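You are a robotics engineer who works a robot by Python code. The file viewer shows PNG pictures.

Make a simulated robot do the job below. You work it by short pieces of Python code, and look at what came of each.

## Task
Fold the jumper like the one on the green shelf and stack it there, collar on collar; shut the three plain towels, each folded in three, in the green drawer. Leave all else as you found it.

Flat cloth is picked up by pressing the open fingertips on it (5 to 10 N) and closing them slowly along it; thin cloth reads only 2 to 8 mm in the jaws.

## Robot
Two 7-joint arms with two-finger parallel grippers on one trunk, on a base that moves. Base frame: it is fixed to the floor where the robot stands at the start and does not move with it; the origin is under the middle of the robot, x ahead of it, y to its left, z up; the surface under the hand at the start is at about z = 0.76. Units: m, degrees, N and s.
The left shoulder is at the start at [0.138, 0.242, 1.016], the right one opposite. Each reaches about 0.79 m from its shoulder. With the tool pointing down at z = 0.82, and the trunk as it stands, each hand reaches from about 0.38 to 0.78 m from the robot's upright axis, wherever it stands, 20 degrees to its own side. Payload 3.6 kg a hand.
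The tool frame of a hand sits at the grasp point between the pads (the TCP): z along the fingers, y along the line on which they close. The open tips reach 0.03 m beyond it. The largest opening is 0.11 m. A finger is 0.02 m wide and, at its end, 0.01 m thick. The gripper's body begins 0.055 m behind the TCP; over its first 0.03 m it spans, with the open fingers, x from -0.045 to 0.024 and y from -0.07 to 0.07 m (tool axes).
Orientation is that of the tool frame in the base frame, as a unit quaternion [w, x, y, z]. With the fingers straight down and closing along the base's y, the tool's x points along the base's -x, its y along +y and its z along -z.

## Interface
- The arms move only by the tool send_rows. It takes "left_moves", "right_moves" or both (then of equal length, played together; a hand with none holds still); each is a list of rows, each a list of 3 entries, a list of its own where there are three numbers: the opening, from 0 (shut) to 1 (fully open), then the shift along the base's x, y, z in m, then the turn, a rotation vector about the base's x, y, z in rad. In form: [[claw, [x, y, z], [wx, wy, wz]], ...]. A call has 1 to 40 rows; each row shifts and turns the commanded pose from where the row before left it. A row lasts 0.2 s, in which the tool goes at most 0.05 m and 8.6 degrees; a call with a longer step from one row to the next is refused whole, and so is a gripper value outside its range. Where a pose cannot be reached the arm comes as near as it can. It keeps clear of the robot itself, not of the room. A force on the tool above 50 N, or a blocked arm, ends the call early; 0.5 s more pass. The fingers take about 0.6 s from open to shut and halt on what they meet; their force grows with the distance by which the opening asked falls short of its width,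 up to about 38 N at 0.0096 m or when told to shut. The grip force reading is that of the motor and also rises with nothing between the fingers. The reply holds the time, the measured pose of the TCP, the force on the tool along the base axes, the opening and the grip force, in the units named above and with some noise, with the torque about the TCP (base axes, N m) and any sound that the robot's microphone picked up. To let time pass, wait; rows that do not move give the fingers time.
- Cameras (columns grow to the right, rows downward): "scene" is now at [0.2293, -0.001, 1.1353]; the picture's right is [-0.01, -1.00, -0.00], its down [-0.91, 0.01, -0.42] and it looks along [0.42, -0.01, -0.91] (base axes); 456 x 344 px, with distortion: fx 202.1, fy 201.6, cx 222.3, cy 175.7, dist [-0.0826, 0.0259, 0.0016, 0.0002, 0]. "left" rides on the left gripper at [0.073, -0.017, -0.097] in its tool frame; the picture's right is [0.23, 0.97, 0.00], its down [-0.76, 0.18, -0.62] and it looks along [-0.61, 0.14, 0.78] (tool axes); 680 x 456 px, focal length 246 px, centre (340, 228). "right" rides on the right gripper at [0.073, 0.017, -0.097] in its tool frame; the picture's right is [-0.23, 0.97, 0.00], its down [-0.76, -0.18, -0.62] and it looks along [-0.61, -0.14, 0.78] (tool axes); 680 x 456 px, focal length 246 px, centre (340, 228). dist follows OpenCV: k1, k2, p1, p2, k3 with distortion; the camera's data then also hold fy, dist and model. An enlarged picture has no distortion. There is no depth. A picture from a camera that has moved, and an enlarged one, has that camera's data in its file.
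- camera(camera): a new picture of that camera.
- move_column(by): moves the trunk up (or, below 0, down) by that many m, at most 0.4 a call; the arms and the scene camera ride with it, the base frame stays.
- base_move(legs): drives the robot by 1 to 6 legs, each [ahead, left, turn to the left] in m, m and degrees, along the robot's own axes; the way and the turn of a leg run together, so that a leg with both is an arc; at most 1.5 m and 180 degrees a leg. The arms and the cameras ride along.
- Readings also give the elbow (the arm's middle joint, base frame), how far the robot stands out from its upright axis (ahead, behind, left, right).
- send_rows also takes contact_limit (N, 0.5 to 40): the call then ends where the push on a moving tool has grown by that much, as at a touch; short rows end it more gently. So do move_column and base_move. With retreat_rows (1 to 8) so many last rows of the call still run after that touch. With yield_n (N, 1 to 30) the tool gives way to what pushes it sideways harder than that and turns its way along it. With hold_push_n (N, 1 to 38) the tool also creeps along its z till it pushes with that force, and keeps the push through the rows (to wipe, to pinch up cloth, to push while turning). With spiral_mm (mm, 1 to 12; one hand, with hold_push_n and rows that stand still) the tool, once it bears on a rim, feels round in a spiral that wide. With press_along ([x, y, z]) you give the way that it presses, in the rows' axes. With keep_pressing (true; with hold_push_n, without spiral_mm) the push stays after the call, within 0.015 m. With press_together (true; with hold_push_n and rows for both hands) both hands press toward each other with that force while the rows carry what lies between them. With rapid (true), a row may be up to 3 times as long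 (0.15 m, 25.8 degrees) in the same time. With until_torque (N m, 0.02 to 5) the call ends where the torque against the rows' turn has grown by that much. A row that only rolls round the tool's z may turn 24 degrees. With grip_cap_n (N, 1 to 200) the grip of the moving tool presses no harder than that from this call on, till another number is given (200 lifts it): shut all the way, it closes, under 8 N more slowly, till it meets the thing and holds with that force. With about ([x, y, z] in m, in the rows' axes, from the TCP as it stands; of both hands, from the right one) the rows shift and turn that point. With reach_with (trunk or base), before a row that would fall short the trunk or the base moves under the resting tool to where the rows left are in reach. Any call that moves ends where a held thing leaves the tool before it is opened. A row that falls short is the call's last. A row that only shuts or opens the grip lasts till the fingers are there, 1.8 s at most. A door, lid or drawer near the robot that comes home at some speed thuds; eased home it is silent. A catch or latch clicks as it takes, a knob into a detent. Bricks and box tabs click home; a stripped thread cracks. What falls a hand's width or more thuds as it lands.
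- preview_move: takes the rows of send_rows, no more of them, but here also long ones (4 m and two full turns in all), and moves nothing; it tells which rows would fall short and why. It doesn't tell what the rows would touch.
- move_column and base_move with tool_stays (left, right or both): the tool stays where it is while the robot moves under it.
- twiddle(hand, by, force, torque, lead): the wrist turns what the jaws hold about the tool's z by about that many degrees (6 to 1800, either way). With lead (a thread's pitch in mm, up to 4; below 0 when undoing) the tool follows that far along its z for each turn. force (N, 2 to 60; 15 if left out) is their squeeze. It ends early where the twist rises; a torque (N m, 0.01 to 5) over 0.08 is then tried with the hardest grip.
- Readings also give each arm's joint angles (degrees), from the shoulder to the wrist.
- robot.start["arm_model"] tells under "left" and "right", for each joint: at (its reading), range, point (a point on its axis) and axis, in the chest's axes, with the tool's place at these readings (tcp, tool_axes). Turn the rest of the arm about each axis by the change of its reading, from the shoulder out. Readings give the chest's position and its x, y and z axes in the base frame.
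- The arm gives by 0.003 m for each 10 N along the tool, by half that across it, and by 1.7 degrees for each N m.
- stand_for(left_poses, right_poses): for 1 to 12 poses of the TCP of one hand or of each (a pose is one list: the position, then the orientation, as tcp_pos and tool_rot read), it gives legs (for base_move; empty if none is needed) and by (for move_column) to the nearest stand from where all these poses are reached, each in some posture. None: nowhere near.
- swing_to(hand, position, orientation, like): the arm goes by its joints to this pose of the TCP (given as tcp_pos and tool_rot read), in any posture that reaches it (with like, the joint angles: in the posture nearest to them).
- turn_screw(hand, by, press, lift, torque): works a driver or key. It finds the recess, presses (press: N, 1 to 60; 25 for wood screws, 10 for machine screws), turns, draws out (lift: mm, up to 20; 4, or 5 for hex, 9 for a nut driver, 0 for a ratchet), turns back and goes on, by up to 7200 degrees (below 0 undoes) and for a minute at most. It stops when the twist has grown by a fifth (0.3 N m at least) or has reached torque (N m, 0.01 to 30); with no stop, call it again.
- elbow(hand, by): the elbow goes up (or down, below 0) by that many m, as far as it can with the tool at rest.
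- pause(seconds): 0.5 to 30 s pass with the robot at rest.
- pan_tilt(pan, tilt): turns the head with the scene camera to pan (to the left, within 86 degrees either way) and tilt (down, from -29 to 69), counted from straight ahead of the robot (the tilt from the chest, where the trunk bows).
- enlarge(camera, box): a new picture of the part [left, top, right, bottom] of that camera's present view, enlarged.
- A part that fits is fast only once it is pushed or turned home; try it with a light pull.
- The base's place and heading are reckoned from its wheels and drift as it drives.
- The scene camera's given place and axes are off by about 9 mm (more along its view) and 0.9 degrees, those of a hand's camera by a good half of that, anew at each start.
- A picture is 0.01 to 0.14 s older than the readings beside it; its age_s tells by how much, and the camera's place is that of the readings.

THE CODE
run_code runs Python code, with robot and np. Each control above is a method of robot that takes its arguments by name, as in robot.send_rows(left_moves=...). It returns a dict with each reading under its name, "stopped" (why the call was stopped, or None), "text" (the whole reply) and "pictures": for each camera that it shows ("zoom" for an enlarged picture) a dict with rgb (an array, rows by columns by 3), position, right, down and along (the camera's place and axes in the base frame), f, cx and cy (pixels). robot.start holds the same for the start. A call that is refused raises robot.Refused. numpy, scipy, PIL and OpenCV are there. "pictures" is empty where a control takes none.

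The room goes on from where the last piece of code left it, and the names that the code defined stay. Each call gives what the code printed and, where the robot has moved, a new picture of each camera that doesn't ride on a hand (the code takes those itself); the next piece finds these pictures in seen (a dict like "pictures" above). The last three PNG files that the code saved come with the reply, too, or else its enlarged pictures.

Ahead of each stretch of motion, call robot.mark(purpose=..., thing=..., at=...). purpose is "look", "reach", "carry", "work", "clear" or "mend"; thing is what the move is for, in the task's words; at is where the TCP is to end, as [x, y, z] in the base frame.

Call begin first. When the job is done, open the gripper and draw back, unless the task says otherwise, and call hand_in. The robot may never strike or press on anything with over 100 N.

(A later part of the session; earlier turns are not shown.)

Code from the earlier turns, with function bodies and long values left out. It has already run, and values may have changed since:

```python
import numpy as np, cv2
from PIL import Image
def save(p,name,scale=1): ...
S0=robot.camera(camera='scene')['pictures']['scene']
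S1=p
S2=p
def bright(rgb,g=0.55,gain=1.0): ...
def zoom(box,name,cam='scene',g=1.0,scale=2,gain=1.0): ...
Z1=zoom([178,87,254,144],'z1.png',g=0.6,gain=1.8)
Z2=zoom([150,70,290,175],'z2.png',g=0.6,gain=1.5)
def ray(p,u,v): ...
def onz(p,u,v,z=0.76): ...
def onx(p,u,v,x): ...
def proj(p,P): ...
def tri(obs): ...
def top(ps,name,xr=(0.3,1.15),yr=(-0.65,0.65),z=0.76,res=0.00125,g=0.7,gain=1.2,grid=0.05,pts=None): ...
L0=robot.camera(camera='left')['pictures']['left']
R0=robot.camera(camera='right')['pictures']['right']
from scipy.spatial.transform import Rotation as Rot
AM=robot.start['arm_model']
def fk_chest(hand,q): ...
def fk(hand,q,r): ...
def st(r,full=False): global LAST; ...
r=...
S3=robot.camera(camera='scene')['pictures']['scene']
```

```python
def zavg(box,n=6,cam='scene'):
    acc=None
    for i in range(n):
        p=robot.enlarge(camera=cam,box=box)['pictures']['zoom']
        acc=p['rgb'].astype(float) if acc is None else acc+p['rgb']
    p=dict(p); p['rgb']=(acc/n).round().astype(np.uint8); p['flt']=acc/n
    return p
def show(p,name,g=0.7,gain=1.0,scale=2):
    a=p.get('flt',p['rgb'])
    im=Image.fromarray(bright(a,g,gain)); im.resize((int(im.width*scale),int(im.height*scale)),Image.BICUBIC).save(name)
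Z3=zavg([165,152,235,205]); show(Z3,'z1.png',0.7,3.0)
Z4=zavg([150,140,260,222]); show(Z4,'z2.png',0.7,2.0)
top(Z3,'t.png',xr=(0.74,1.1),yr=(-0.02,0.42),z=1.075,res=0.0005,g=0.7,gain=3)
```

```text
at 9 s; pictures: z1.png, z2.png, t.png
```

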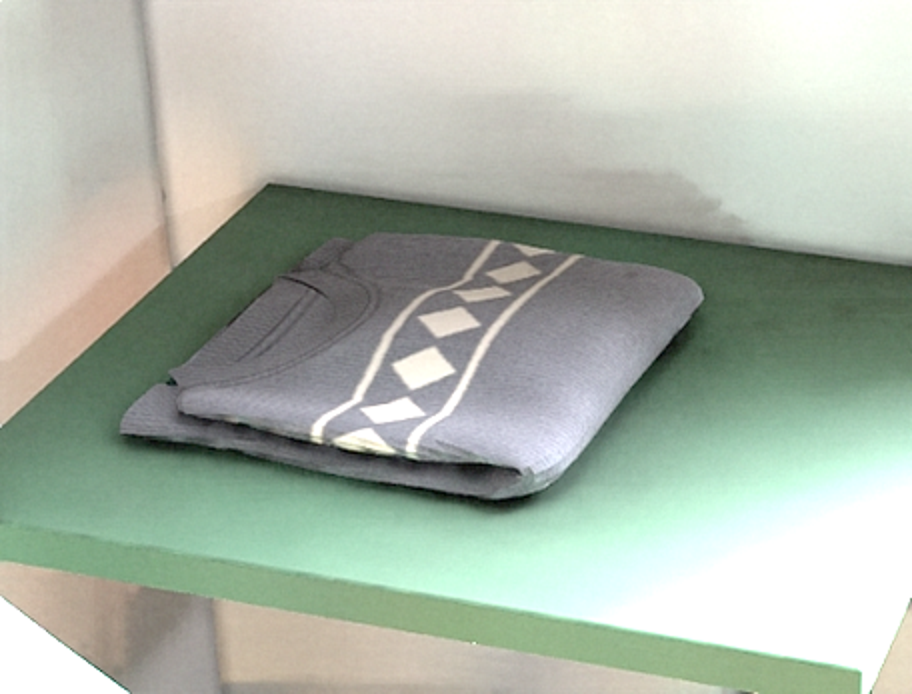

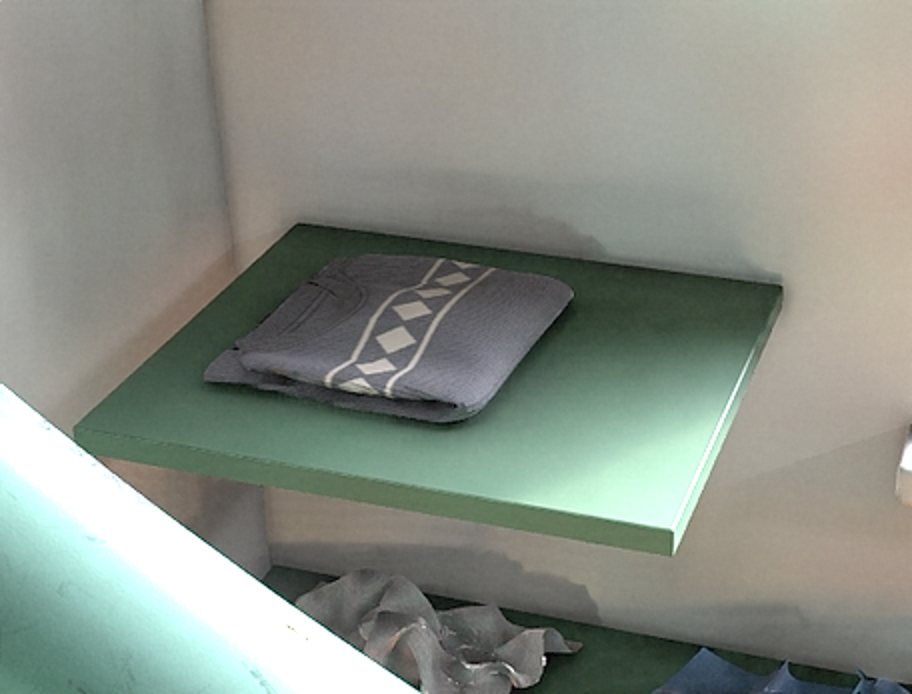

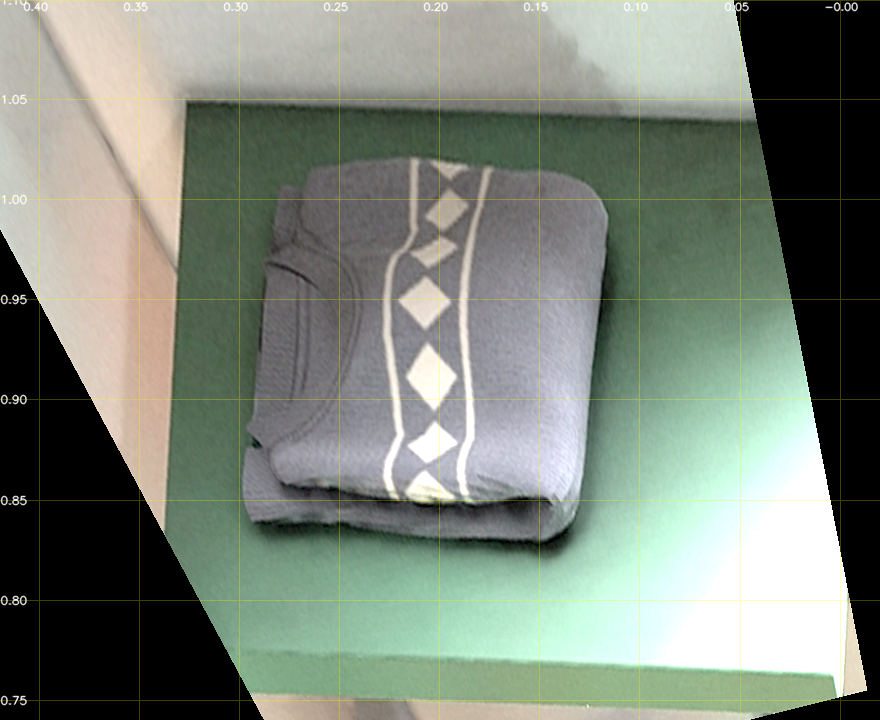

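```python
Z5=zavg([172,165,206,191],n=10); show(Z5,'z1.png',0.8,4.5)
Z6=zavg([135,255,200,304],n=4); show(Z6,'z2.png',0.8,1.5)
Z7=zavg([240,255,340,344],n=4); show(Z7,'z3.png',0.8,1.2)
for nm,a,b in [('shelf NL',(56,346),(75,429)),('NR',(818,397),(673,533)),('FR',(847,277),(783,287)),('FL',(300,252),(298,224))]:
    print(nm,tri([(Z2,a[0]/2,a[1]/2),(Z4,b[0]/2,b[1]/2)]))
for nm,a,b in [('hem corner',(44,360),(121,432)),('diamond',(460,287),(423,369)),('fold near',(620,355),(527,473)),('fold far',(808,270),(703,295)),('shoulder near',(120,322),(179,402)),('collar far',(320,272),(281,276))]:
    print(nm,tri([(Z1,a[0]/2,a[1]/2),(Z3,b[0]/2,b[1]/2)]))
```

```text
shelf NL (array([0.80142441, 0.358365  , 1.05526552]), [0.0014, 0.0014])
NR (array([0.78830204, 0.01060059, 1.05582611]), [0.0026, 0.0026])
FR (array([ 1.0767086 , -0.0032427 ,  1.05404663]), [0.0022, 0.0022])
FL (array([1.08718063, 0.34571498, 1.05405078]), [0.0015, 0.0015])
hem corner (array([0.86232861, 0.30781462, 1.05990258]), [0.0013, 0.0013])
diamond (array([0.911272  , 0.20563164, 1.07453008]), [0.0015, 0.0015])
fold near (array([0.85879533, 0.14833995, 1.06893642]), [0.0028, 0.0028])
fold far (array([1.01268709, 0.12371156, 1.06544504]), [0.0022, 0.0022])
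shoulder near (array([0.8755676 , 0.29024604, 1.06801375]), [0.0019, 0.0019])
collar far (array([0.97738213, 0.27994219, 1.06818993]), [0.01, 0.01])
at 9 s; pictures: z1.png, z2.png, z3.png
```

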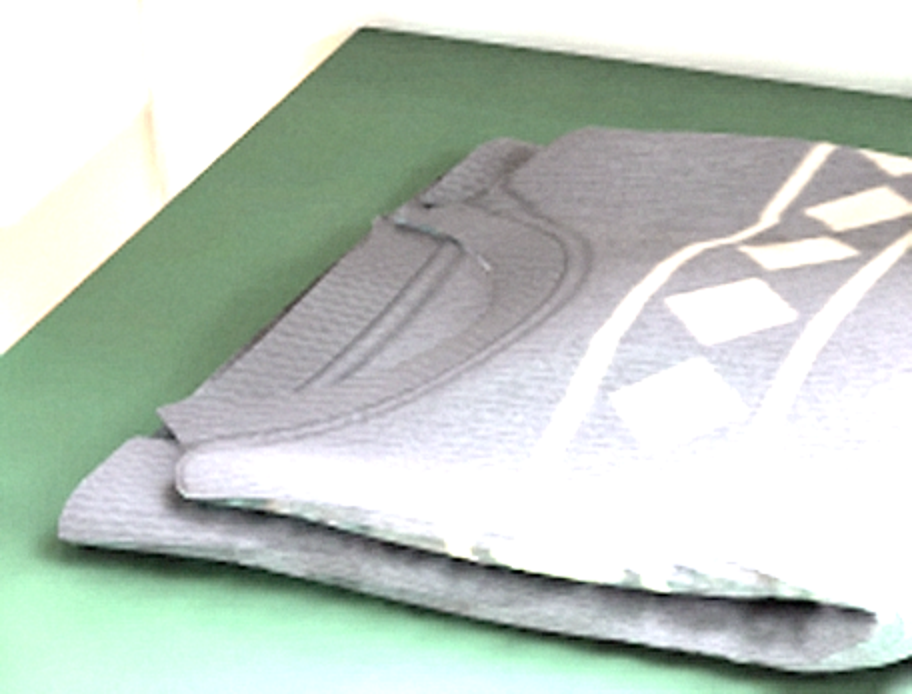

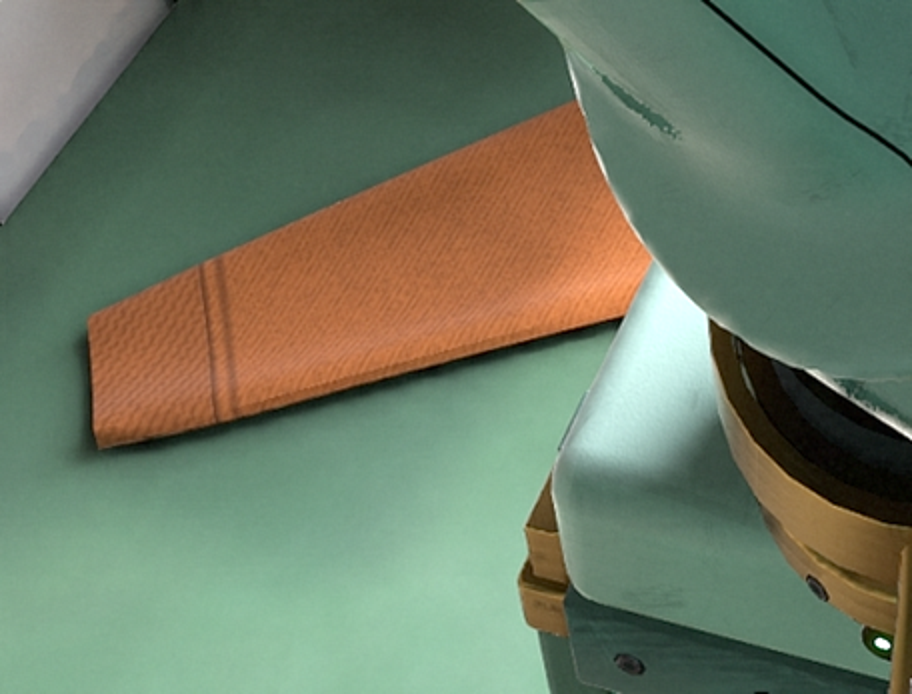

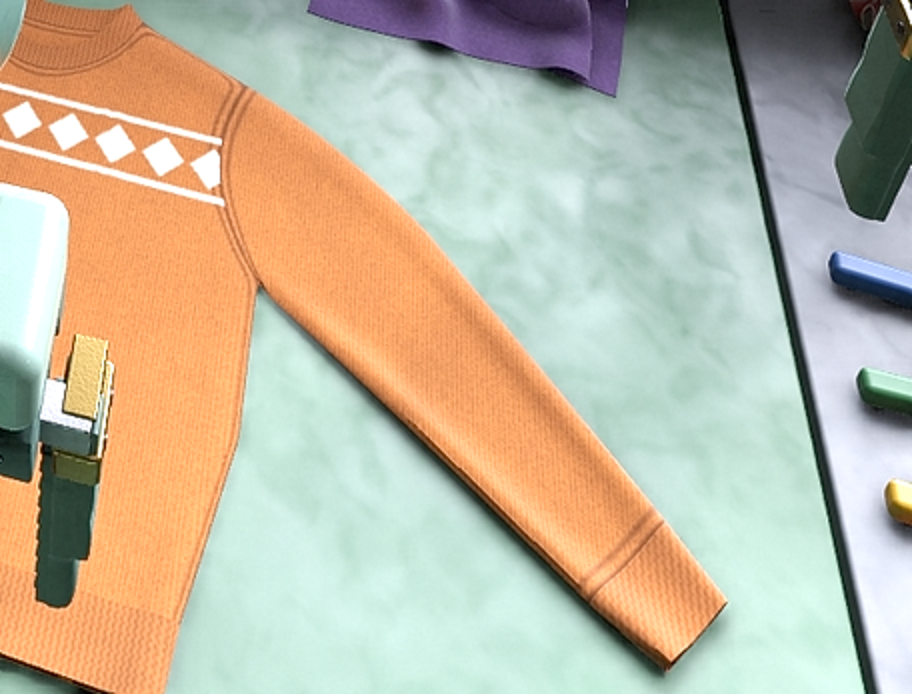

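```python
def quat(R):
    x,y,z,w=Rot.from_matrix(R).as_quat(); return [float(w),float(x),float(y),float(z)]
def mat(q): return Rot.from_quat([q[1],q[2],q[3],q[0]]).as_matrix()
RD=np.array([[-1,0,0],[0,1,0],[0,0,-1.]])
def ori(yaw=0,pitch=0,roll=0):
    # pitch>0: fingers point forward (+x before yaw); roll>0: fingers point to +y; yaw about base z
    return Rot.from_euler('z',yaw,degrees=True).as_matrix()@Rot.from_euler('x',roll,degrees=True).as_matrix()@Rot.from_euler('y',-pitch,degrees=True).as_matrix()@RD
print(ori(0,30)[:,2],ori(0,0,30)[:,2])
def pose(p,R): return [float(v) for v in p]+quat(R)
for pitch in [0,20,35]:
    r=robot.stand_for(left_poses=[pose([0.73,0.09,0.79],ori(0,pitch)),pose([0.73,0.09,1.15],ori(0,pitch)),pose([0.44,0.09,0.80],ori(0,0))],
                  right_poses=[pose([0.73,-0.14,0.79],ori(0,pitch)),pose([0.73,-0.14,1.15],ori(0,pitch)),pose([0.44,-0.14,0.80],ori(0,0))])
    print(r)
top([S3],'t.png',xr=(0.3,1.1),yr=(-0.55,0.5),z=0.76)
```

```text
[ 0.5        0.        -0.8660254] [ 0.         0.5       -0.8660254]
{'stopped': None, 'text': 'legs: [[0.225, 0.15, 0.0]]\nby: -0.2', 'legs': [[0.225, 0.15, 0.0]], 'by': -0.2, 'pictures': {}}
{'stopped': None, 'text': 'legs: [[0.225, 0.15, 0.0]]\nby: -0.2', 'legs': [[0.225, 0.15, 0.0]], 'by': -0.2, 'pictures': {}}
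{'stopped': None, 'text': 'legs: [[0.225, 0.15, 0.0]]\nby: -0.2', 'legs': [[0.225, 0.15, 0.0]], 'by': -0.2, 'pictures': {}}
at 9 s; pictures: scene, t.png
```

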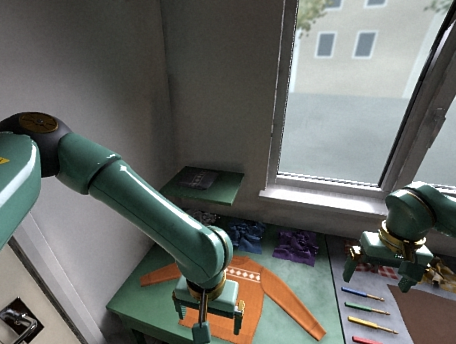

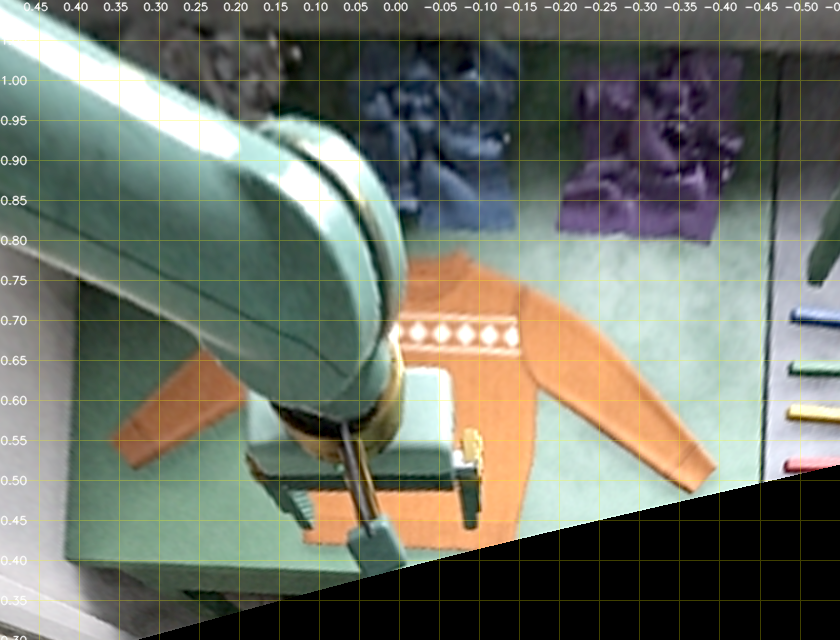

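```python
from scipy.optimize import least_squares
def chest_at(base,zc):
    # rough trunk model
    zs=[z for z,_,_ in TRUNK]; 
    cx=np.interp(zc,zs,[a for _,a,_ in TRUNK]); t=np.interp(zc,zs,[a for _,_,a in TRUNK])
    Rb=Rot.from_euler('z',base[2],degrees=True).as_matrix()
    C=Rb@Rot.from_euler('y',t,degrees=True).as_matrix()
    return {'chest axes':C.T,'chest position':np.array([base[0],base[1],0])+Rb@np.array([cx,0,zc])}
TRUNK=[(1.023,0.117,19.3),(1.3815,0.011,1.7)]
def ik(hand,p,R,r,q0,w=0.002,qpref=None):
    lim=np.array(AM[hand]['range'],float); qpref=np.array(q0 if qpref is None else qpref,float)
    def f(q):
        P,Rr,_=fk(hand,q,r)
        return np.r_[(P-p)*10,Rot.from_matrix(Rr@R.T).as_rotvec()*2,w*np.radians(q-qpref)*5]
    s=least_squares(f,np.clip(q0,lim[:,0]+1,lim[:,1]-1),bounds=(lim[:,0],lim[:,1]),x_scale=50)
    P,Rr,pts=fk(hand,s.x,r)
    return s.x,np.linalg.norm(P-p),np.degrees(np.linalg.norm(Rot.from_matrix(Rr@R.T).as_rotvec())),pts
np.set_printoptions(precision=3,suppress=True,linewidth=160)
ch=chest_at([0.1,-0.1,0],1.17)
for h,y in [('left',0.09),('right',-0.14)]:
    for nm,q0 in [('A',[80,45,-70,90,50,-100,30]),('B',[80,45,-70,90,-130,100,-150]),('C',[80,45,-70,90,-60,90,-30]),('D',[80,45,-70,90,110,-70,130])]:
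        for yaw in [-90,0,90]:
            q,e,a,pts=ik(h,np.array([0.65,y,0.80]),ori(yaw,0),ch,q0)
            print(h,nm,yaw,q.round(0),round(e,3),round(a,1),pts[3])
print('door handle',[ (lambda o,d:o+d*(0.39-o[1])/d[1])(*ray(S3,u,v)) for u,v in [(30,322),(15,335)]])
```

```text
left A -90 [  68.   31.  -69.   81.   95. -106.  -11.] 0.0 0.0 [0.432 0.278 1.016]
left A 0 [  70.   31.  -72.   81.   96. -104.   79.] 0.0 0.0 [0.434 0.28  1.023]
left A 90 [  72.   32.  -75.   81.   97. -101.  169.] 0.0 0.0 [0.438 0.283 1.032]
left B -90 [ 114.   22. -147.  102. -130.   38. -172.] 0.028 20.3 [0.487 0.243 1.202]
left B 0 [  77.   33.  -83.   81. -139.   96. -160.] 0.0 0.0 [0.445 0.286 1.05 ]
left B 90 [  66.   30.  -66.   81. -155.  108.  -80.] 0.0 0.0 [0.429 0.276 1.01 ]
left C -90 [  75.   32.  -81.   81. -141.   98.  109.] 0.0 0.0 [0.443 0.285 1.044]
left C 0 [  98.   29. -117.   81. -109.   71. -147.] 0.0 0.0 [0.475 0.273 1.131]
left C 90 [  93.   31. -109.   81. -116.   77.  -59.] 0.0 0.0 [0.469 0.28  1.112]
left D -90 [ 76.  33. -82.  81.  99. -97. -12.] 0.0 0.0 [0.444 0.285 1.047]
left D 0 [ 78.  33. -86.  81. 100. -94.  78.] 0.0 0.0 [0.448 0.286 1.056]
left D 90 [ 82.  33. -91.  81. 101. -90. 167.] 0.0 0.0 [0.452 0.287 1.068]
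right A -90 [  46.  -20.  -11.   68.   40. -134.  157.] 0.0 0.0 [ 0.38  -0.231  0.941]
right A 0 [  69.    8.  -70.   68.   90. -110.   89.] 0.0 0.0 [ 0.461 -0.359  1.006]
right A 90 [  69.    8.  -70.   68.   90. -110.   -1.] 0.0 0.0 [ 0.461 -0.359  1.006]
right B -90 [  70.    8.  -70.   68. -160.  109.  -71.] 0.0 0.0 [ 0.462 -0.359  1.007]
right B 0 [  78.   10.  -85.   68. -142.   98. -151.] 0.0 0.0 [ 0.479 -0.368  1.043]
right B 90 [ 115.   -2. -147.   91. -108.   33. -172.] 0.026 17.5 [ 0.501 -0.316  1.211]
right C -90 [  93.    8. -111.   68. -112.   78.  -50.] 0.0 0.0 [ 0.5   -0.358  1.108]
right C 0 [  96.    7. -116.   68. -106.   74. -139.] 0.0 0.0 [ 0.502 -0.352  1.12 ]
right C 90 [  79.   10.  -87.   68. -140.   97.  120.] 0.0 0.0 [ 0.481 -0.368  1.047]
right D -90 [  96.    7. -117.   68.  116.  -73.  172.] 0.0 0.0 [ 0.502 -0.352  1.121]
right D 0 [ 81.  10. -89.  68. 100. -95.  88.] 0.0 0.0 [ 0.483 -0.368  1.052]
right D 90 [ 79.  10. -86.  68.  98. -98.  -2.] 0.0 0.0 [ 0.48  -0.368  1.044]
door handle [array([0.222, 0.39 , 1.026]), array([0.194, 0.39 , 1.031])]
at 9 s; pictures: none, as the robot has not moved
```

```python
robot.mark(purpose='reach',thing='jumper (shoulders)',at=[0.745,-0.125,0.79])
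pt=np.array([0.46,-0.27,1.20]); Rt=ori(80,0)
q,e,a,pts=ik('right',pt,Rt,LAST,[80,30,-80,90,90,-100,10]); print(q,e,a,pts[3])
r=robot.swing_to(hand='right',position=pt.tolist(),orientation=quat(Rt),like=q.tolist()); st(r)
if not r['stopped']:
    r=robot.base_move(legs=[[0.135,0.04,-0.2]]); st(r)
if not r['stopped']:
    r=robot.move_column(by=-0.26); st(r); print(r['chest axes'])
    r=robot.pan_tilt(pan=8,tilt=52)
```

```text
[  90.472   27.777  -86.669   90.196  126.257 -113.435   19.709] 2.7386156241466e-06 0.001556782374570008 [ 0.301 -0.511  1.377]
stop: None t 15.4 base [-0.0189, -0.1498, 0.2] out [0.55, 0.29, 0.41, 0.43] chest [-0.0088, -0.1505, 1.3827]
  left [0.3112, -0.0382, 1.1213] [-0.005, -0.002, 1.0, 0.003] F [-0.1, 0.2, -0.2] w 0.11 g 0.0 q [115.4, 22.9, -130.6, 123.4, 110.9, -62.4, 108.1] el [0.289, 0.192, 1.484]
  right [0.4598, -0.27, 1.1998] [-0.001, -0.642, 0.767, -0.002] F [0.3, 0.0, 0.1] w 0.11 g 0.0 q [91.2, 27.8, -87.9, 90.3, 126.2, -112.3, 19.4] el [0.301, -0.5119, 1.3811]
stop: None t 18.3 base [0.1148, -0.1072, 0.1] out [0.55, 0.28, 0.41, 0.43] chest [0.1274, -0.1106, 1.3827]
  left [0.4475, -0.0001, 1.1212] [-0.005, -0.001, 1.0, 0.004] F [-0.1, 0.3, 0.4] w 0.11 g 0.2 q [115.3, 22.8, -130.6, 123.4, 110.9, -62.3, 108.2] el [0.427, 0.23, 1.4842]
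  right [0.5959, -0.232, 1.2002] [-0.001, -0.64, 0.768, -0.002] F [0.4, 0.0, 0.3] w 0.11 g 0.1 q [91.2, 27.7, -87.9, 90.2, 126.3, -112.4, 19.4] el [0.4359, -0.473, 1.381]
stop: None t 22.2 base [0.1148, -0.1072, 0.1] out [0.55, 0.28, 0.4, 0.45] chest [0.193, -0.1109, 1.1228]
  left [0.4472, 0.0003, 0.8619] [-0.005, 0.0, 1.0, 0.003] F [-0.1, 0.1, 0.1] w 0.11 g 0.1 q [129.5, 20.1, -132.2, 136.4, 102.7, -58.5, 123.3] el [0.489, 0.217, 1.2392]
  right [0.596, -0.2318, 0.9411] [0.0, -0.64, 0.768, -0.001] F [0.0, 0.2, 0.1] w 0.11 g 0.1 q [108.2, 33.1, -95.1, 107.4, 127.3, -105.2, 27.4] el [0.4869, -0.499, 1.1449]
[[0.9774, -0.0032, -0.2112], [0.0033, 1.0, 0.0], [0.2112, -0.0007, 0.9775]]
at 23 s; pictures: scene
```

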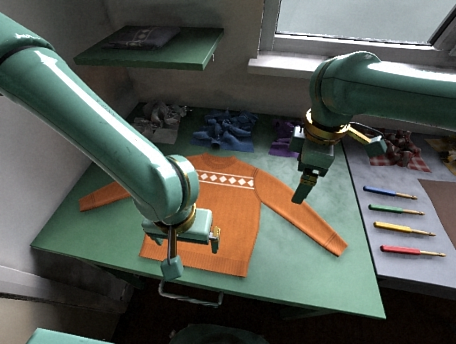

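```python
TRUNK=[(1.023,0.117,19.3),(1.1228,0.077,12.2),(1.3815,0.011,1.7)]
from scipy.spatial.transform import Slerp
from scipy.interpolate import PchipInterpolator
def cur(h): return np.array(LAST[h+'_tcp_pos'],float), mat(LAST[h+'_tool_rot']), min(1,max(0,LAST[h+'_width']/0.11))
GR={'left':1.0,'right':1.0}
def dense(h,wps,N=400):
    # wps: list of (pos,R,open) ; None keeps the last
    p,R,_=cur(h); g=GR[h]; P=[p];Rs=[R];G=[g]
    for w in wps:
        P.append(P[-1] if w[0] is None else np.array(w[0],float)); Rs.append(Rs[-1] if len(w)<2 or w[1] is None else w[1]); G.append(G[-1] if len(w)<3 or w[2] is None else w[2])
    return np.array(P),Rs,np.array(G)
def plan(left=None,right=None,step=0.035,deg=7.0,smooth=True,minrows=1,ease=True):
    D={h:dense(h,w) for h,w in (('left',left),('right',right)) if w is not None}
    n=len(next(iter(D.values()))[0]); assert all(len(d[0])==n for d in D.values())
    seg=np.zeros(n-1)
    for P,Rs,G in D.values():
        for i in range(n-1):
            seg[i]=max(seg[i],np.linalg.norm(P[i+1]-P[i])/step,np.degrees(Rot.from_matrix(Rs[i+1]@Rs[i].T).magnitude())/deg,0.05)
    T=np.r_[0,np.cumsum(seg)]
    N=max(minrows,int(np.ceil(T[-1]))+(1 if ease and T[-1]>2 else 0))
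    while True:
        w=np.ones(N)
        if ease and N>3: w[0]=w[-1]=0.5
        t=np.r_[0,np.cumsum(w)]/w.sum()*T[-1]; t[-1]=T[-1]
        out={}; ok=True; poses={}
        for h,(P,Rs,G) in D.items():
            Pi=PchipInterpolator(T,P)(t) if smooth and n>2 else np.stack([np.interp(t,T,P[:,k]) for k in range(3)],1)
            Ri=Slerp(T,Rot.from_matrix(np.array(Rs)))(t); Gi=np.interp(t,T,G)
            rows=[]
            for i in range(N):
                d=Pi[i+1]-Pi[i]; rv=(Ri[i+1]*Ri[i].inv()).as_rotvec()
                if np.linalg.norm(d)>0.049 or np.degrees(np.linalg.norm(rv))>8.5: ok=False
                rows.append([float(np.clip(Gi[i+1],0,1)),[float(v) for v in d],[float(v) for v in rv]])
            out[h+'_moves']=rows
        if ok: return out
        N+=1
def send(pl,quiet=False,**kw):
    n=len(next(iter(pl.values()))); r=None
    for i in range(0,n,40):
        part={k:v[i:i+40] for k,v in pl.items()}
        r=robot.send_rows(**part,**kw)
        for k,v in part.items(): GR[k.split('_')[0]]=v[-1][0]
        global LAST
        LAST=r
        if r['stopped']: break
    if not quiet: st(r)
    return r
def prev(pl):
    n=len(next(iter(pl.values()))); k=int(np.ceil(n/40)); p2={}
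    for key,rows in pl.items():
        p2[key]=[]
        for i in range(0,n,k):
            d=np.sum([x[1] for x in rows[i:i+k]],0); R=Rot.identity()
            for x in rows[i:i+k]: R=Rot.from_rotvec(x[2])*R
            p2[key].append([rows[min(n-1,i+k-1)][0],d.tolist(),R.as_rotvec().tolist()])
    t=robot.preview_move(**p2)['text']; print(n,'rows:',t); return 'every row is in reach' in t
def go(left=None,right=None,step=0.035,deg=7.0,smooth=True,check=True,minrows=1,quiet=False,**kw):
    pl=plan(left,right,step,deg,smooth,minrows)
    if check and not prev(pl): raise RuntimeError('not in reach')
    return send(pl,quiet=quiet,**kw)
def cam(c): return robot.camera(camera=c)['pictures'][c]
def zoomxy(xr,yr,z=0.76,n=2):
    p=cam('scene'); q={k:v for k,v in p.items()}
    uv=proj(q,np.array([[x,y,z] for x in xr for y in yr]))
    box=[max(0,uv[:,0].min()),max(0,uv[:,1].min()),min(456,uv[:,0].max()),min(344,uv[:,1].max())]
    return zavg([int(b) for b in box],n=n)
S4=cam('scene')
Za=zoomxy((0.6,0.85),(-0.2,0.15)); show(Za,'z1.png')
top([S4,Za],'t.png',xr=(0.3,1.1),yr=(-0.5,0.45),res=0.001,z=0.76)
```

```text
at 23 s; pictures: z1.png, t.png
```

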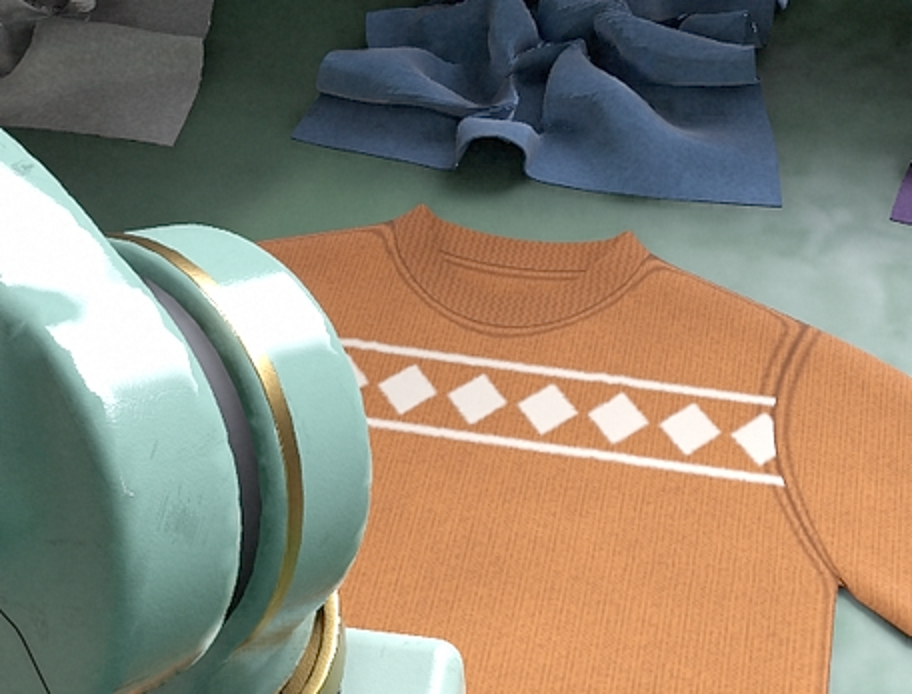

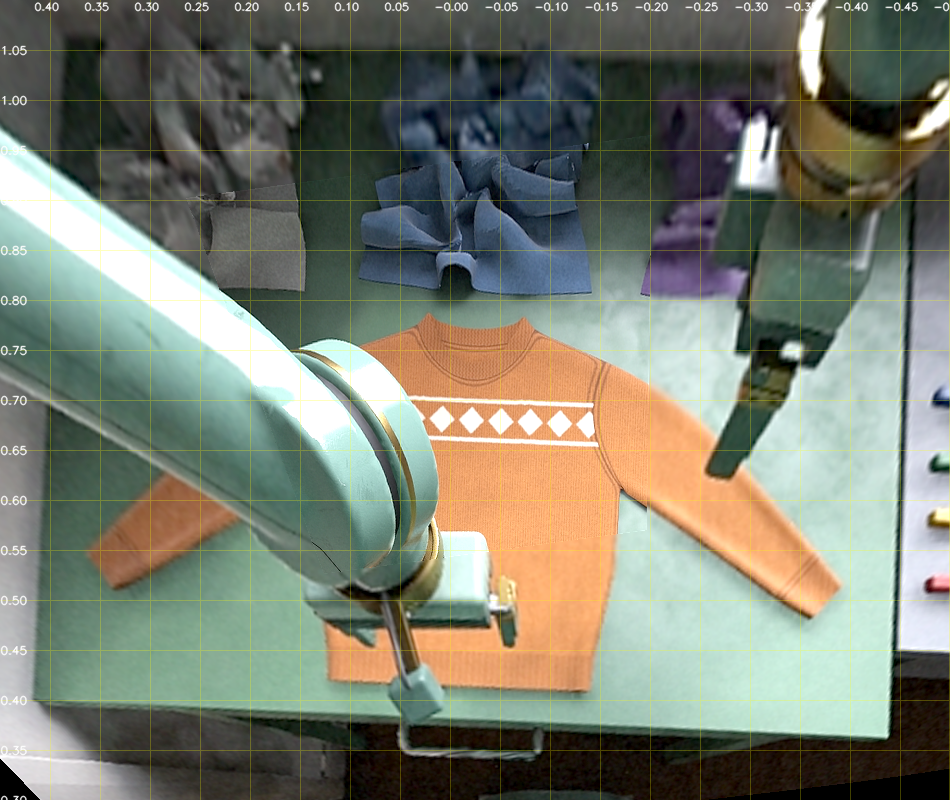

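```python
robot.mark(purpose='reach',thing='jumper (shoulders)',at=[0.735,-0.126,0.79])
r=go(left=[([0.62,0.05,0.88],ori(-45),0.7),([0.741,0.073,0.825],ori(-75),0.42)],
     right=[([0.68,-0.17,0.89],ori(74),0.7),([0.733,-0.126,0.825],ori(71),0.42)])
L=cam('left');R=cam('right'); save(L,'l.png',1.4); save(R,'r.png',1.4)
```

```text
12 rows: every row is in reach
stop: None t 27.1 base [0.1148, -0.1072, 0.1] out [0.68, 0.28, 0.41, 0.3] chest [0.1934, -0.1108, 1.1227]
  left [0.7409, 0.0727, 0.8255] [0.001, 0.608, 0.794, 0.001] F [0.0, 0.3, -0.3] w 0.0459 g 0.1 q [102.4, 22.6, -112.4, 64.0, 124.1, -83.0, -11.2] el [0.5121, 0.225, 1.109]
  right [0.7328, -0.1257, 0.8237] [-0.001, -0.579, 0.815, -0.001] F [0.1, 0.0, 0.1] w 0.0462 g 0.1 q [91.9, -2.0, -92.9, 44.4, 114.1, -97.2, 5.6] el [0.5171, -0.3131, 1.0619]
  extra {"left joints allow a turn about the tool's z of": [170.0, -200.0], "right joints allow a turn about the tool's z of": [180.0, -180.0]}
at 27 s; pictures: scene, l.png, r.png
```

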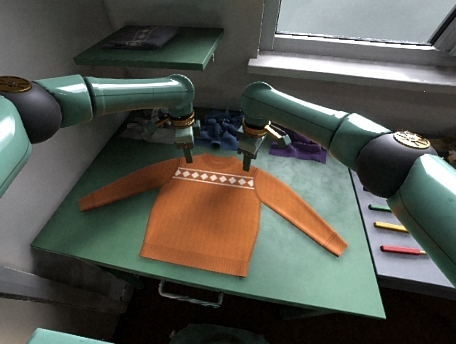

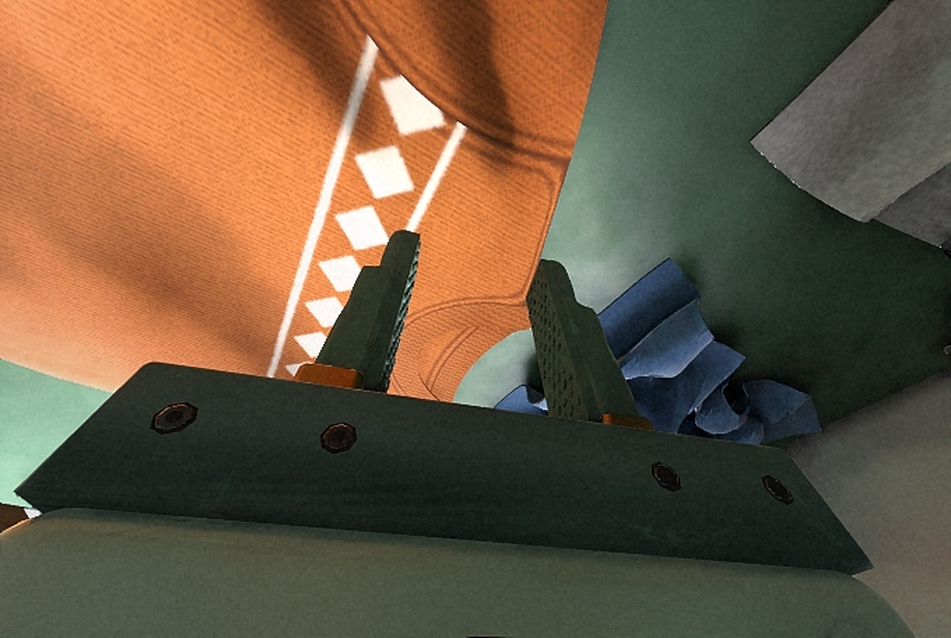

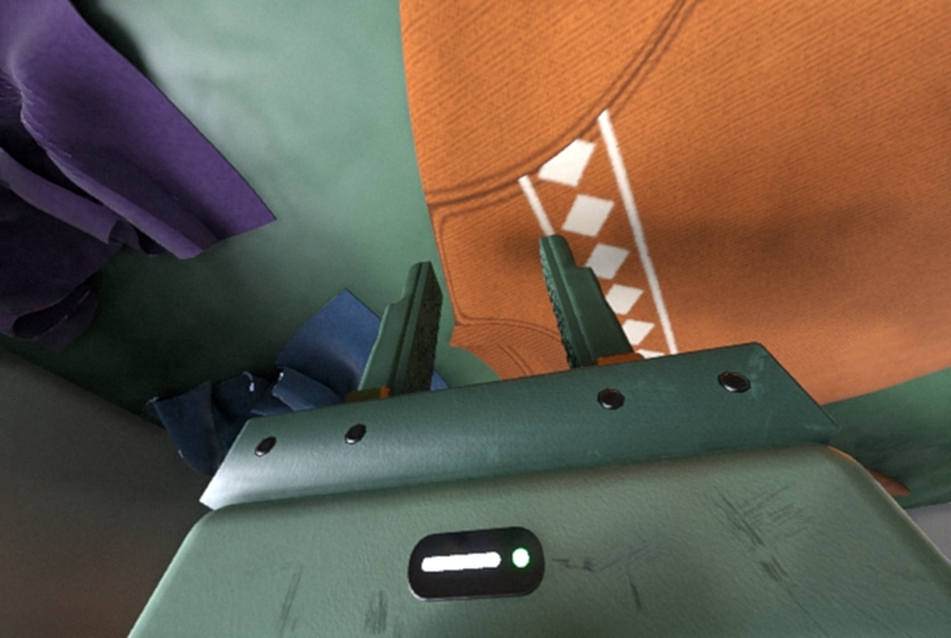

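```python
def tips(h,p=None,R=None,w=None):
    p0,R0,g=cur(h); p=p0 if p is None else np.array(p); R=R0 if R is None else R; w=LAST[h+'_width'] if w is None else w
    out=[]
    for s in (-1,1):
        out.append(np.array([p+R@np.array([x,s*(w/2+t),0.03]) for x,t in [(-.01,0),(.01,0),(.01,.01),(-.01,.01)]]))
    return out
def overlay(pic,polys,name,scale=1.5,g=0.8,gain=1.0,crop=None):
    im=cv2.resize(bright(pic['rgb'],g,gain),None,fx=scale,fy=scale,interpolation=cv2.INTER_CUBIC)
    for P,col in polys:
        uv=(proj(pic,P)+0.5)*scale-0.5
        cv2.polylines(im,[uv.round().astype(np.int32)],True,col,1,cv2.LINE_AA)
    if crop: im=im[int(crop[1]*scale):int(crop[3]*scale),int(crop[0]*scale):int(crop[2]*scale)]
    Image.fromarray(im).save(name)
def landing(h,name,z=0.76,pic=None,scale=3,crop=(190,70,490,310),gain=1.0):
    pic=cam(h) if pic is None else pic
    t=tips(h); tl=[a-np.array([0,0,a[:,2].min()-z]) for a in t]
    overlay(pic,[(a,(255,255,0)) for a in t]+[(a,(0,255,255)) for a in tl],name,scale=scale,crop=crop,gain=gain)
    return pic
landing('left','l.png',pic=L); landing('right','r.png',pic=R)
S5=cam('scene')
print('blue corner R',tri([(L,670/1.4,257/1.4),(R,346/1.4,289/1.4)]) if False else '')
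print('collar R (R cam, scene)',tri([(R,452/1.4,346/1.4),(Za,629/2,230/2)]))
print('blue R corner',tri([(R,346/1.4,289/1.4),(Za,781/2,206/2)]))
print('blue L corner',tri([(L,670/1.4,257/1.4),(Za,291/2,139/2)]))
print('band end',tri([(R,605/1.4,110/1.4),(Za,783/2,483/2)]))
print('blue R on plane',onz(R,346/1.4,289/1.4),onz(Za,781/2,206/2))
print('blue L on plane',onz(L,670/1.4,257/1.4),onz(Za,291/2,139/2))
top([S5],'t.png',xr=(0.3,1.1),yr=(-0.5,0.45),res=0.001,z=0.76)
```

```text
blue corner R 
collar R (R cam, scene) (array([ 0.783, -0.074,  0.763]), [0.0019, 0.0019])
blue R corner (array([ 0.807, -0.141,  0.764]), [0.0024, 0.0024])
blue L corner (array([0.863, 0.104, 0.723]), [0.0033, 0.0033])
band end (array([ 0.658, -0.146,  0.756]), [0.003, 0.003])
blue R on plane [ 0.812 -0.138  0.76 ] [ 0.807 -0.142  0.76 ]
blue L on plane [0.837 0.11  0.76 ] [0.821 0.091 0.76 ]
at 27 s; pictures: l.png, r.png, t.png
```

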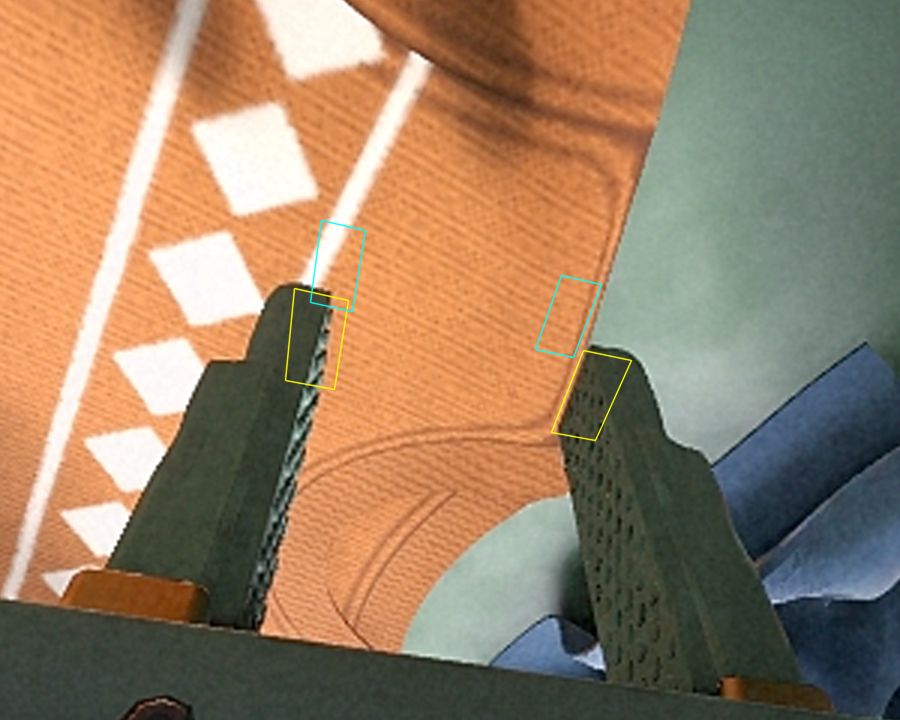

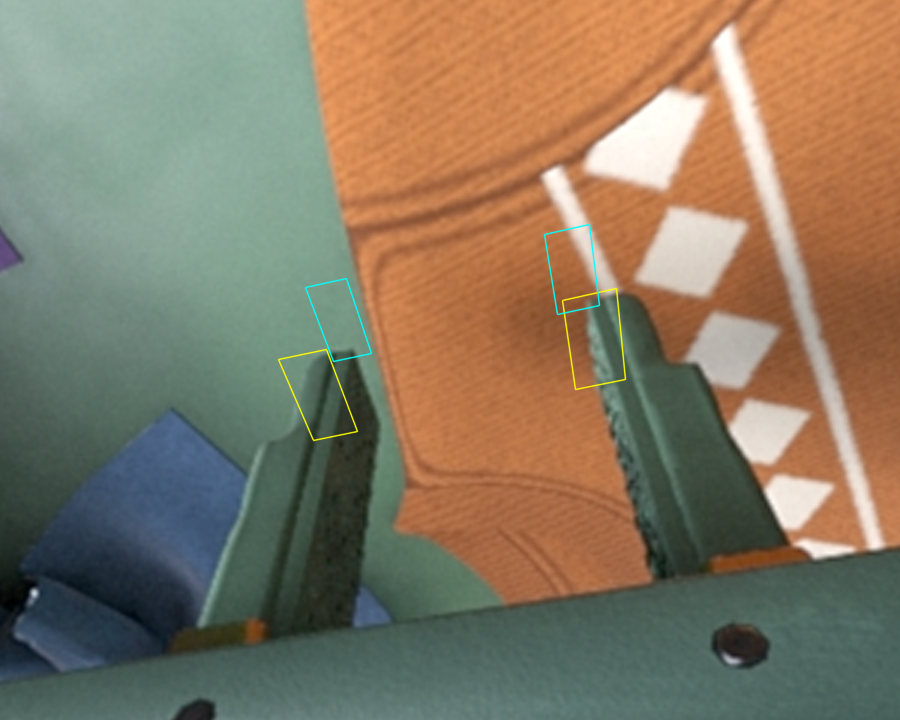

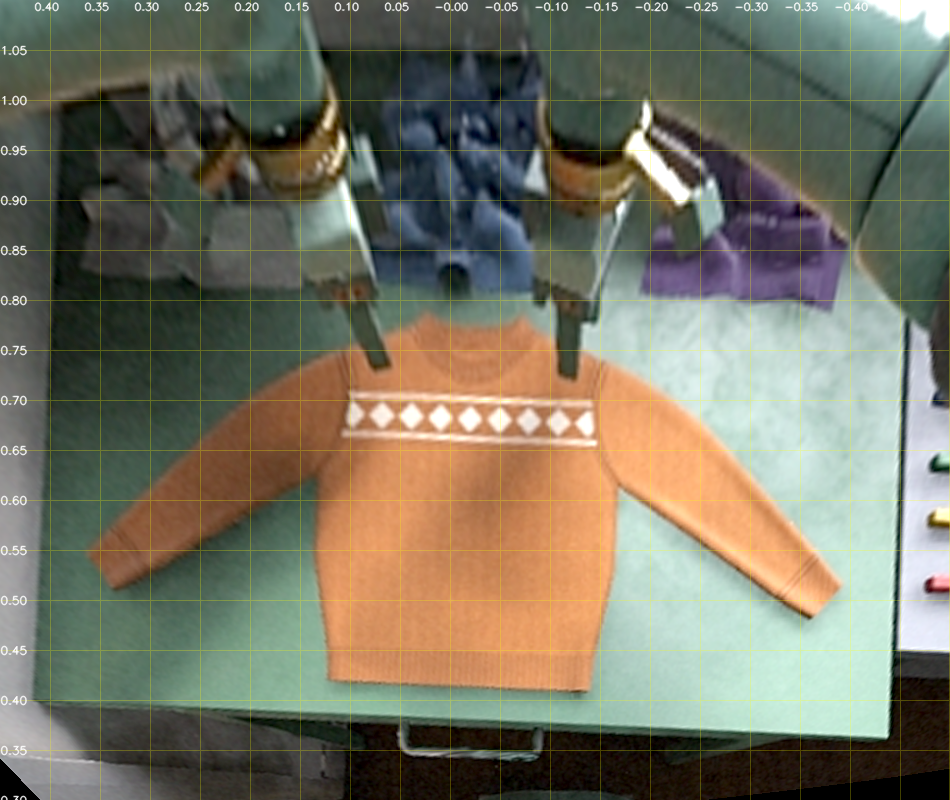

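```python
def cropgrid(pic,boxes,name,s=8,g=0.6,gain=1.5):
    ims=[]
    for pc,b in zip(pic,boxes):
        im=cv2.resize(bright(pc['rgb'][b[1]:b[3],b[0]:b[2]],g,gain),None,fx=s,fy=s,interpolation=cv2.INTER_CUBIC)
        for u in range((b[0]//10+1)*10,b[2],10):
            c=int((u-b[0]+.5)*s); cv2.line(im,(c,0),(c,8),(255,255,0),1); cv2.putText(im,str(u),(c-12,20),0,0.4,(255,255,0),1)
        for v in range((b[1]//10+1)*10,b[3],10):
            c=int((v-b[1]+.5)*s); cv2.line(im,(0,c),(8,c),(255,255,0),1); cv2.putText(im,str(v),(10,c+4),0,0.4,(255,255,0),1)
        ims.append(im)
    rows=[np.hstack(ims[i:i+2]) for i in range(0,len(ims),2)]
    Image.fromarray(np.vstack(rows)).save(name)
cropgrid([L0,L0,L,L],[(200,140,260,200),(415,185,475,245),(265,155,325,215),(365,175,425,235)],'a.png')
cropgrid([R0,R0,R,R],[(225,185,285,245),(430,145,490,205),(270,175,330,235),(370,155,430,215)],'b.png')
```

```text
at 27 s; pictures: a.png, b.png
```

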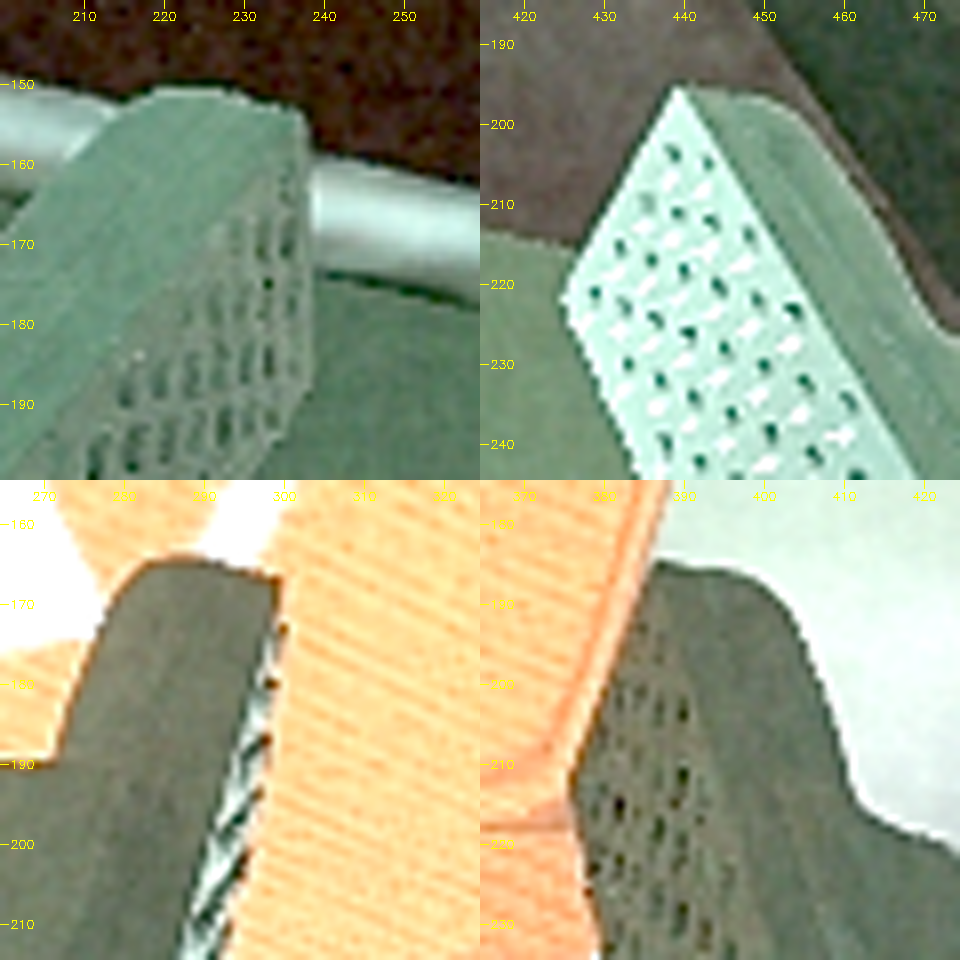

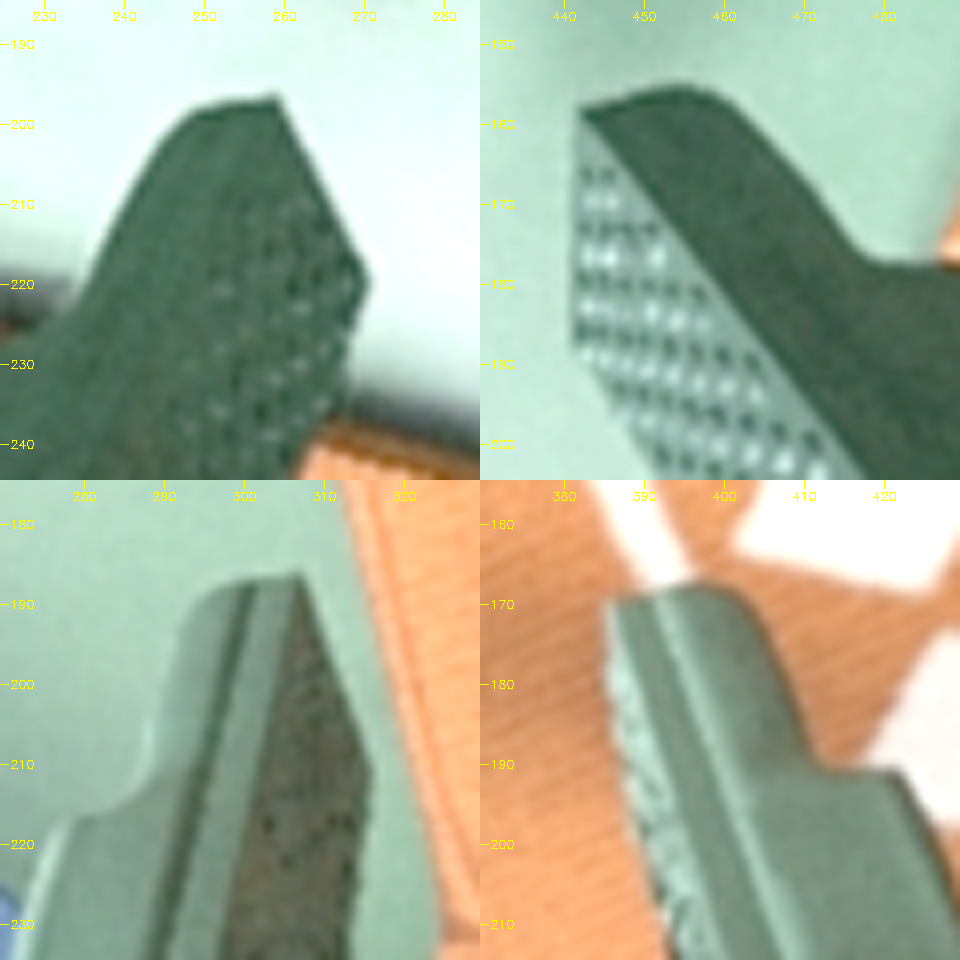

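```python
CAL={'left':np.zeros(6),'right':np.zeros(6),'scene':np.zeros(6)}
def corr(p,c):
    # c: [dx,dy,dz (camera axes), rx,ry,rz]
    A=np.array([p['right'],p['down'],p['along']]).T
    q=dict(p); q['position']=np.array(p['position'])+A@c[:3]
    B=A@Rot.from_rotvec(c[3:]).as_matrix(); q['right'],q['down'],q['along']=B[:,0],B[:,1],B[:,2]
    return q
padobs={'left':[(L0,robot.start,[(-1,1,237,154),(-1,-1,238.5,187),(1,1,439.5,195),(1,-1,424.3,222)]),(L,LAST,[(-1,1,299.7,166.7),(1,1,386,184.3),(1,-1,375.5,212)])],
        'right':[(R0,robot.start,[(-1,1,259,196.3),(-1,-1,271,220),(1,1,442,158),(1,-1,441,188)]),(R,LAST,[(-1,1,307,186),(-1,-1,316,211),(1,1,385,169.5)])]}
def padres(h,c,hw=0.01):
    res=[]
    for pic,r,obs in padobs[h]:
        p=np.array(r[h+'_tcp_pos']); Rr=mat(r[h+'_tool_rot']); w=r[h+'_width']
        for sy,sx,u,v in obs: res+=list(proj(corr(pic,c),p+Rr@np.array([sx*hw,sy*w/2,0.03]))-[u,v])
    return np.array(res)
for h in ['left','right']:
    s=least_squares(lambda c:np.r_[padres(h,c)/0.8,c[:3]/np.array([.004,.004,.008]),c[3:]/np.radians(0.35)],np.zeros(6),x_scale=0.001)
    CAL[h]=s.x; print(h,s.x[:3]*1000,np.degrees(s.x[3:]),padres(h,s.x).round(1))
Lc=corr(L,CAL['left']);Rc=corr(R,CAL['right'])
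print('blue R on plane',onz(Rc,346/1.4,289/1.4),onz(Za,781/2,206/2))
print('blue L on plane',onz(Lc,670/1.4,257/1.4),onz(Za,291/2,139/2))
print('band end',onz(Rc,605/1.4,110/1.4,0.765),onz(Za,783/2,483/2,0.765))
landing('left','l.png',pic=Lc); landing('right','r.png',pic=Rc)
top([Lc],'t1.png',xr=(0.6,0.9),yr=(-0.25,0.25),res=0.0006,z=0.763)
top([Rc],'t2.png',xr=(0.6,0.9),yr=(-0.25,0.25),res=0.0006,z=0.763)
Image.fromarray(np.vstack([np.array(Image.open('t1.png')),np.array(Image.open('t2.png'))])).save('t.png')
landing('left','l.png',pic=Lc); landing('right','r.png',pic=Rc)
```

```text
left [ 1.243 -0.656 10.816] [-0.173 -0.329  0.38 ] [-0.2 -0.3 -0.4  1.1 -0.5  0.4 -0.6  1.   1.8 -1.2  0.3 -1.3 -0.5  0.6]
right [-4.474  0.468 -4.069] [-0.151 -0.146 -0.229] [-0.9 -0.9 -0.1  0.6 -0.4 -0.8 -0.2  0.2  0.9 -0.3  1.2  1.2 -0.3  0.4]
blue R on plane [ 0.818 -0.141  0.76 ] [ 0.807 -0.142  0.76 ]
blue L on plane [0.834 0.105 0.76 ] [0.821 0.091 0.76 ]
band end [ 0.664 -0.149  0.765] [ 0.651 -0.148  0.765]
at 27 s; pictures: t.png, l.png, r.png
```

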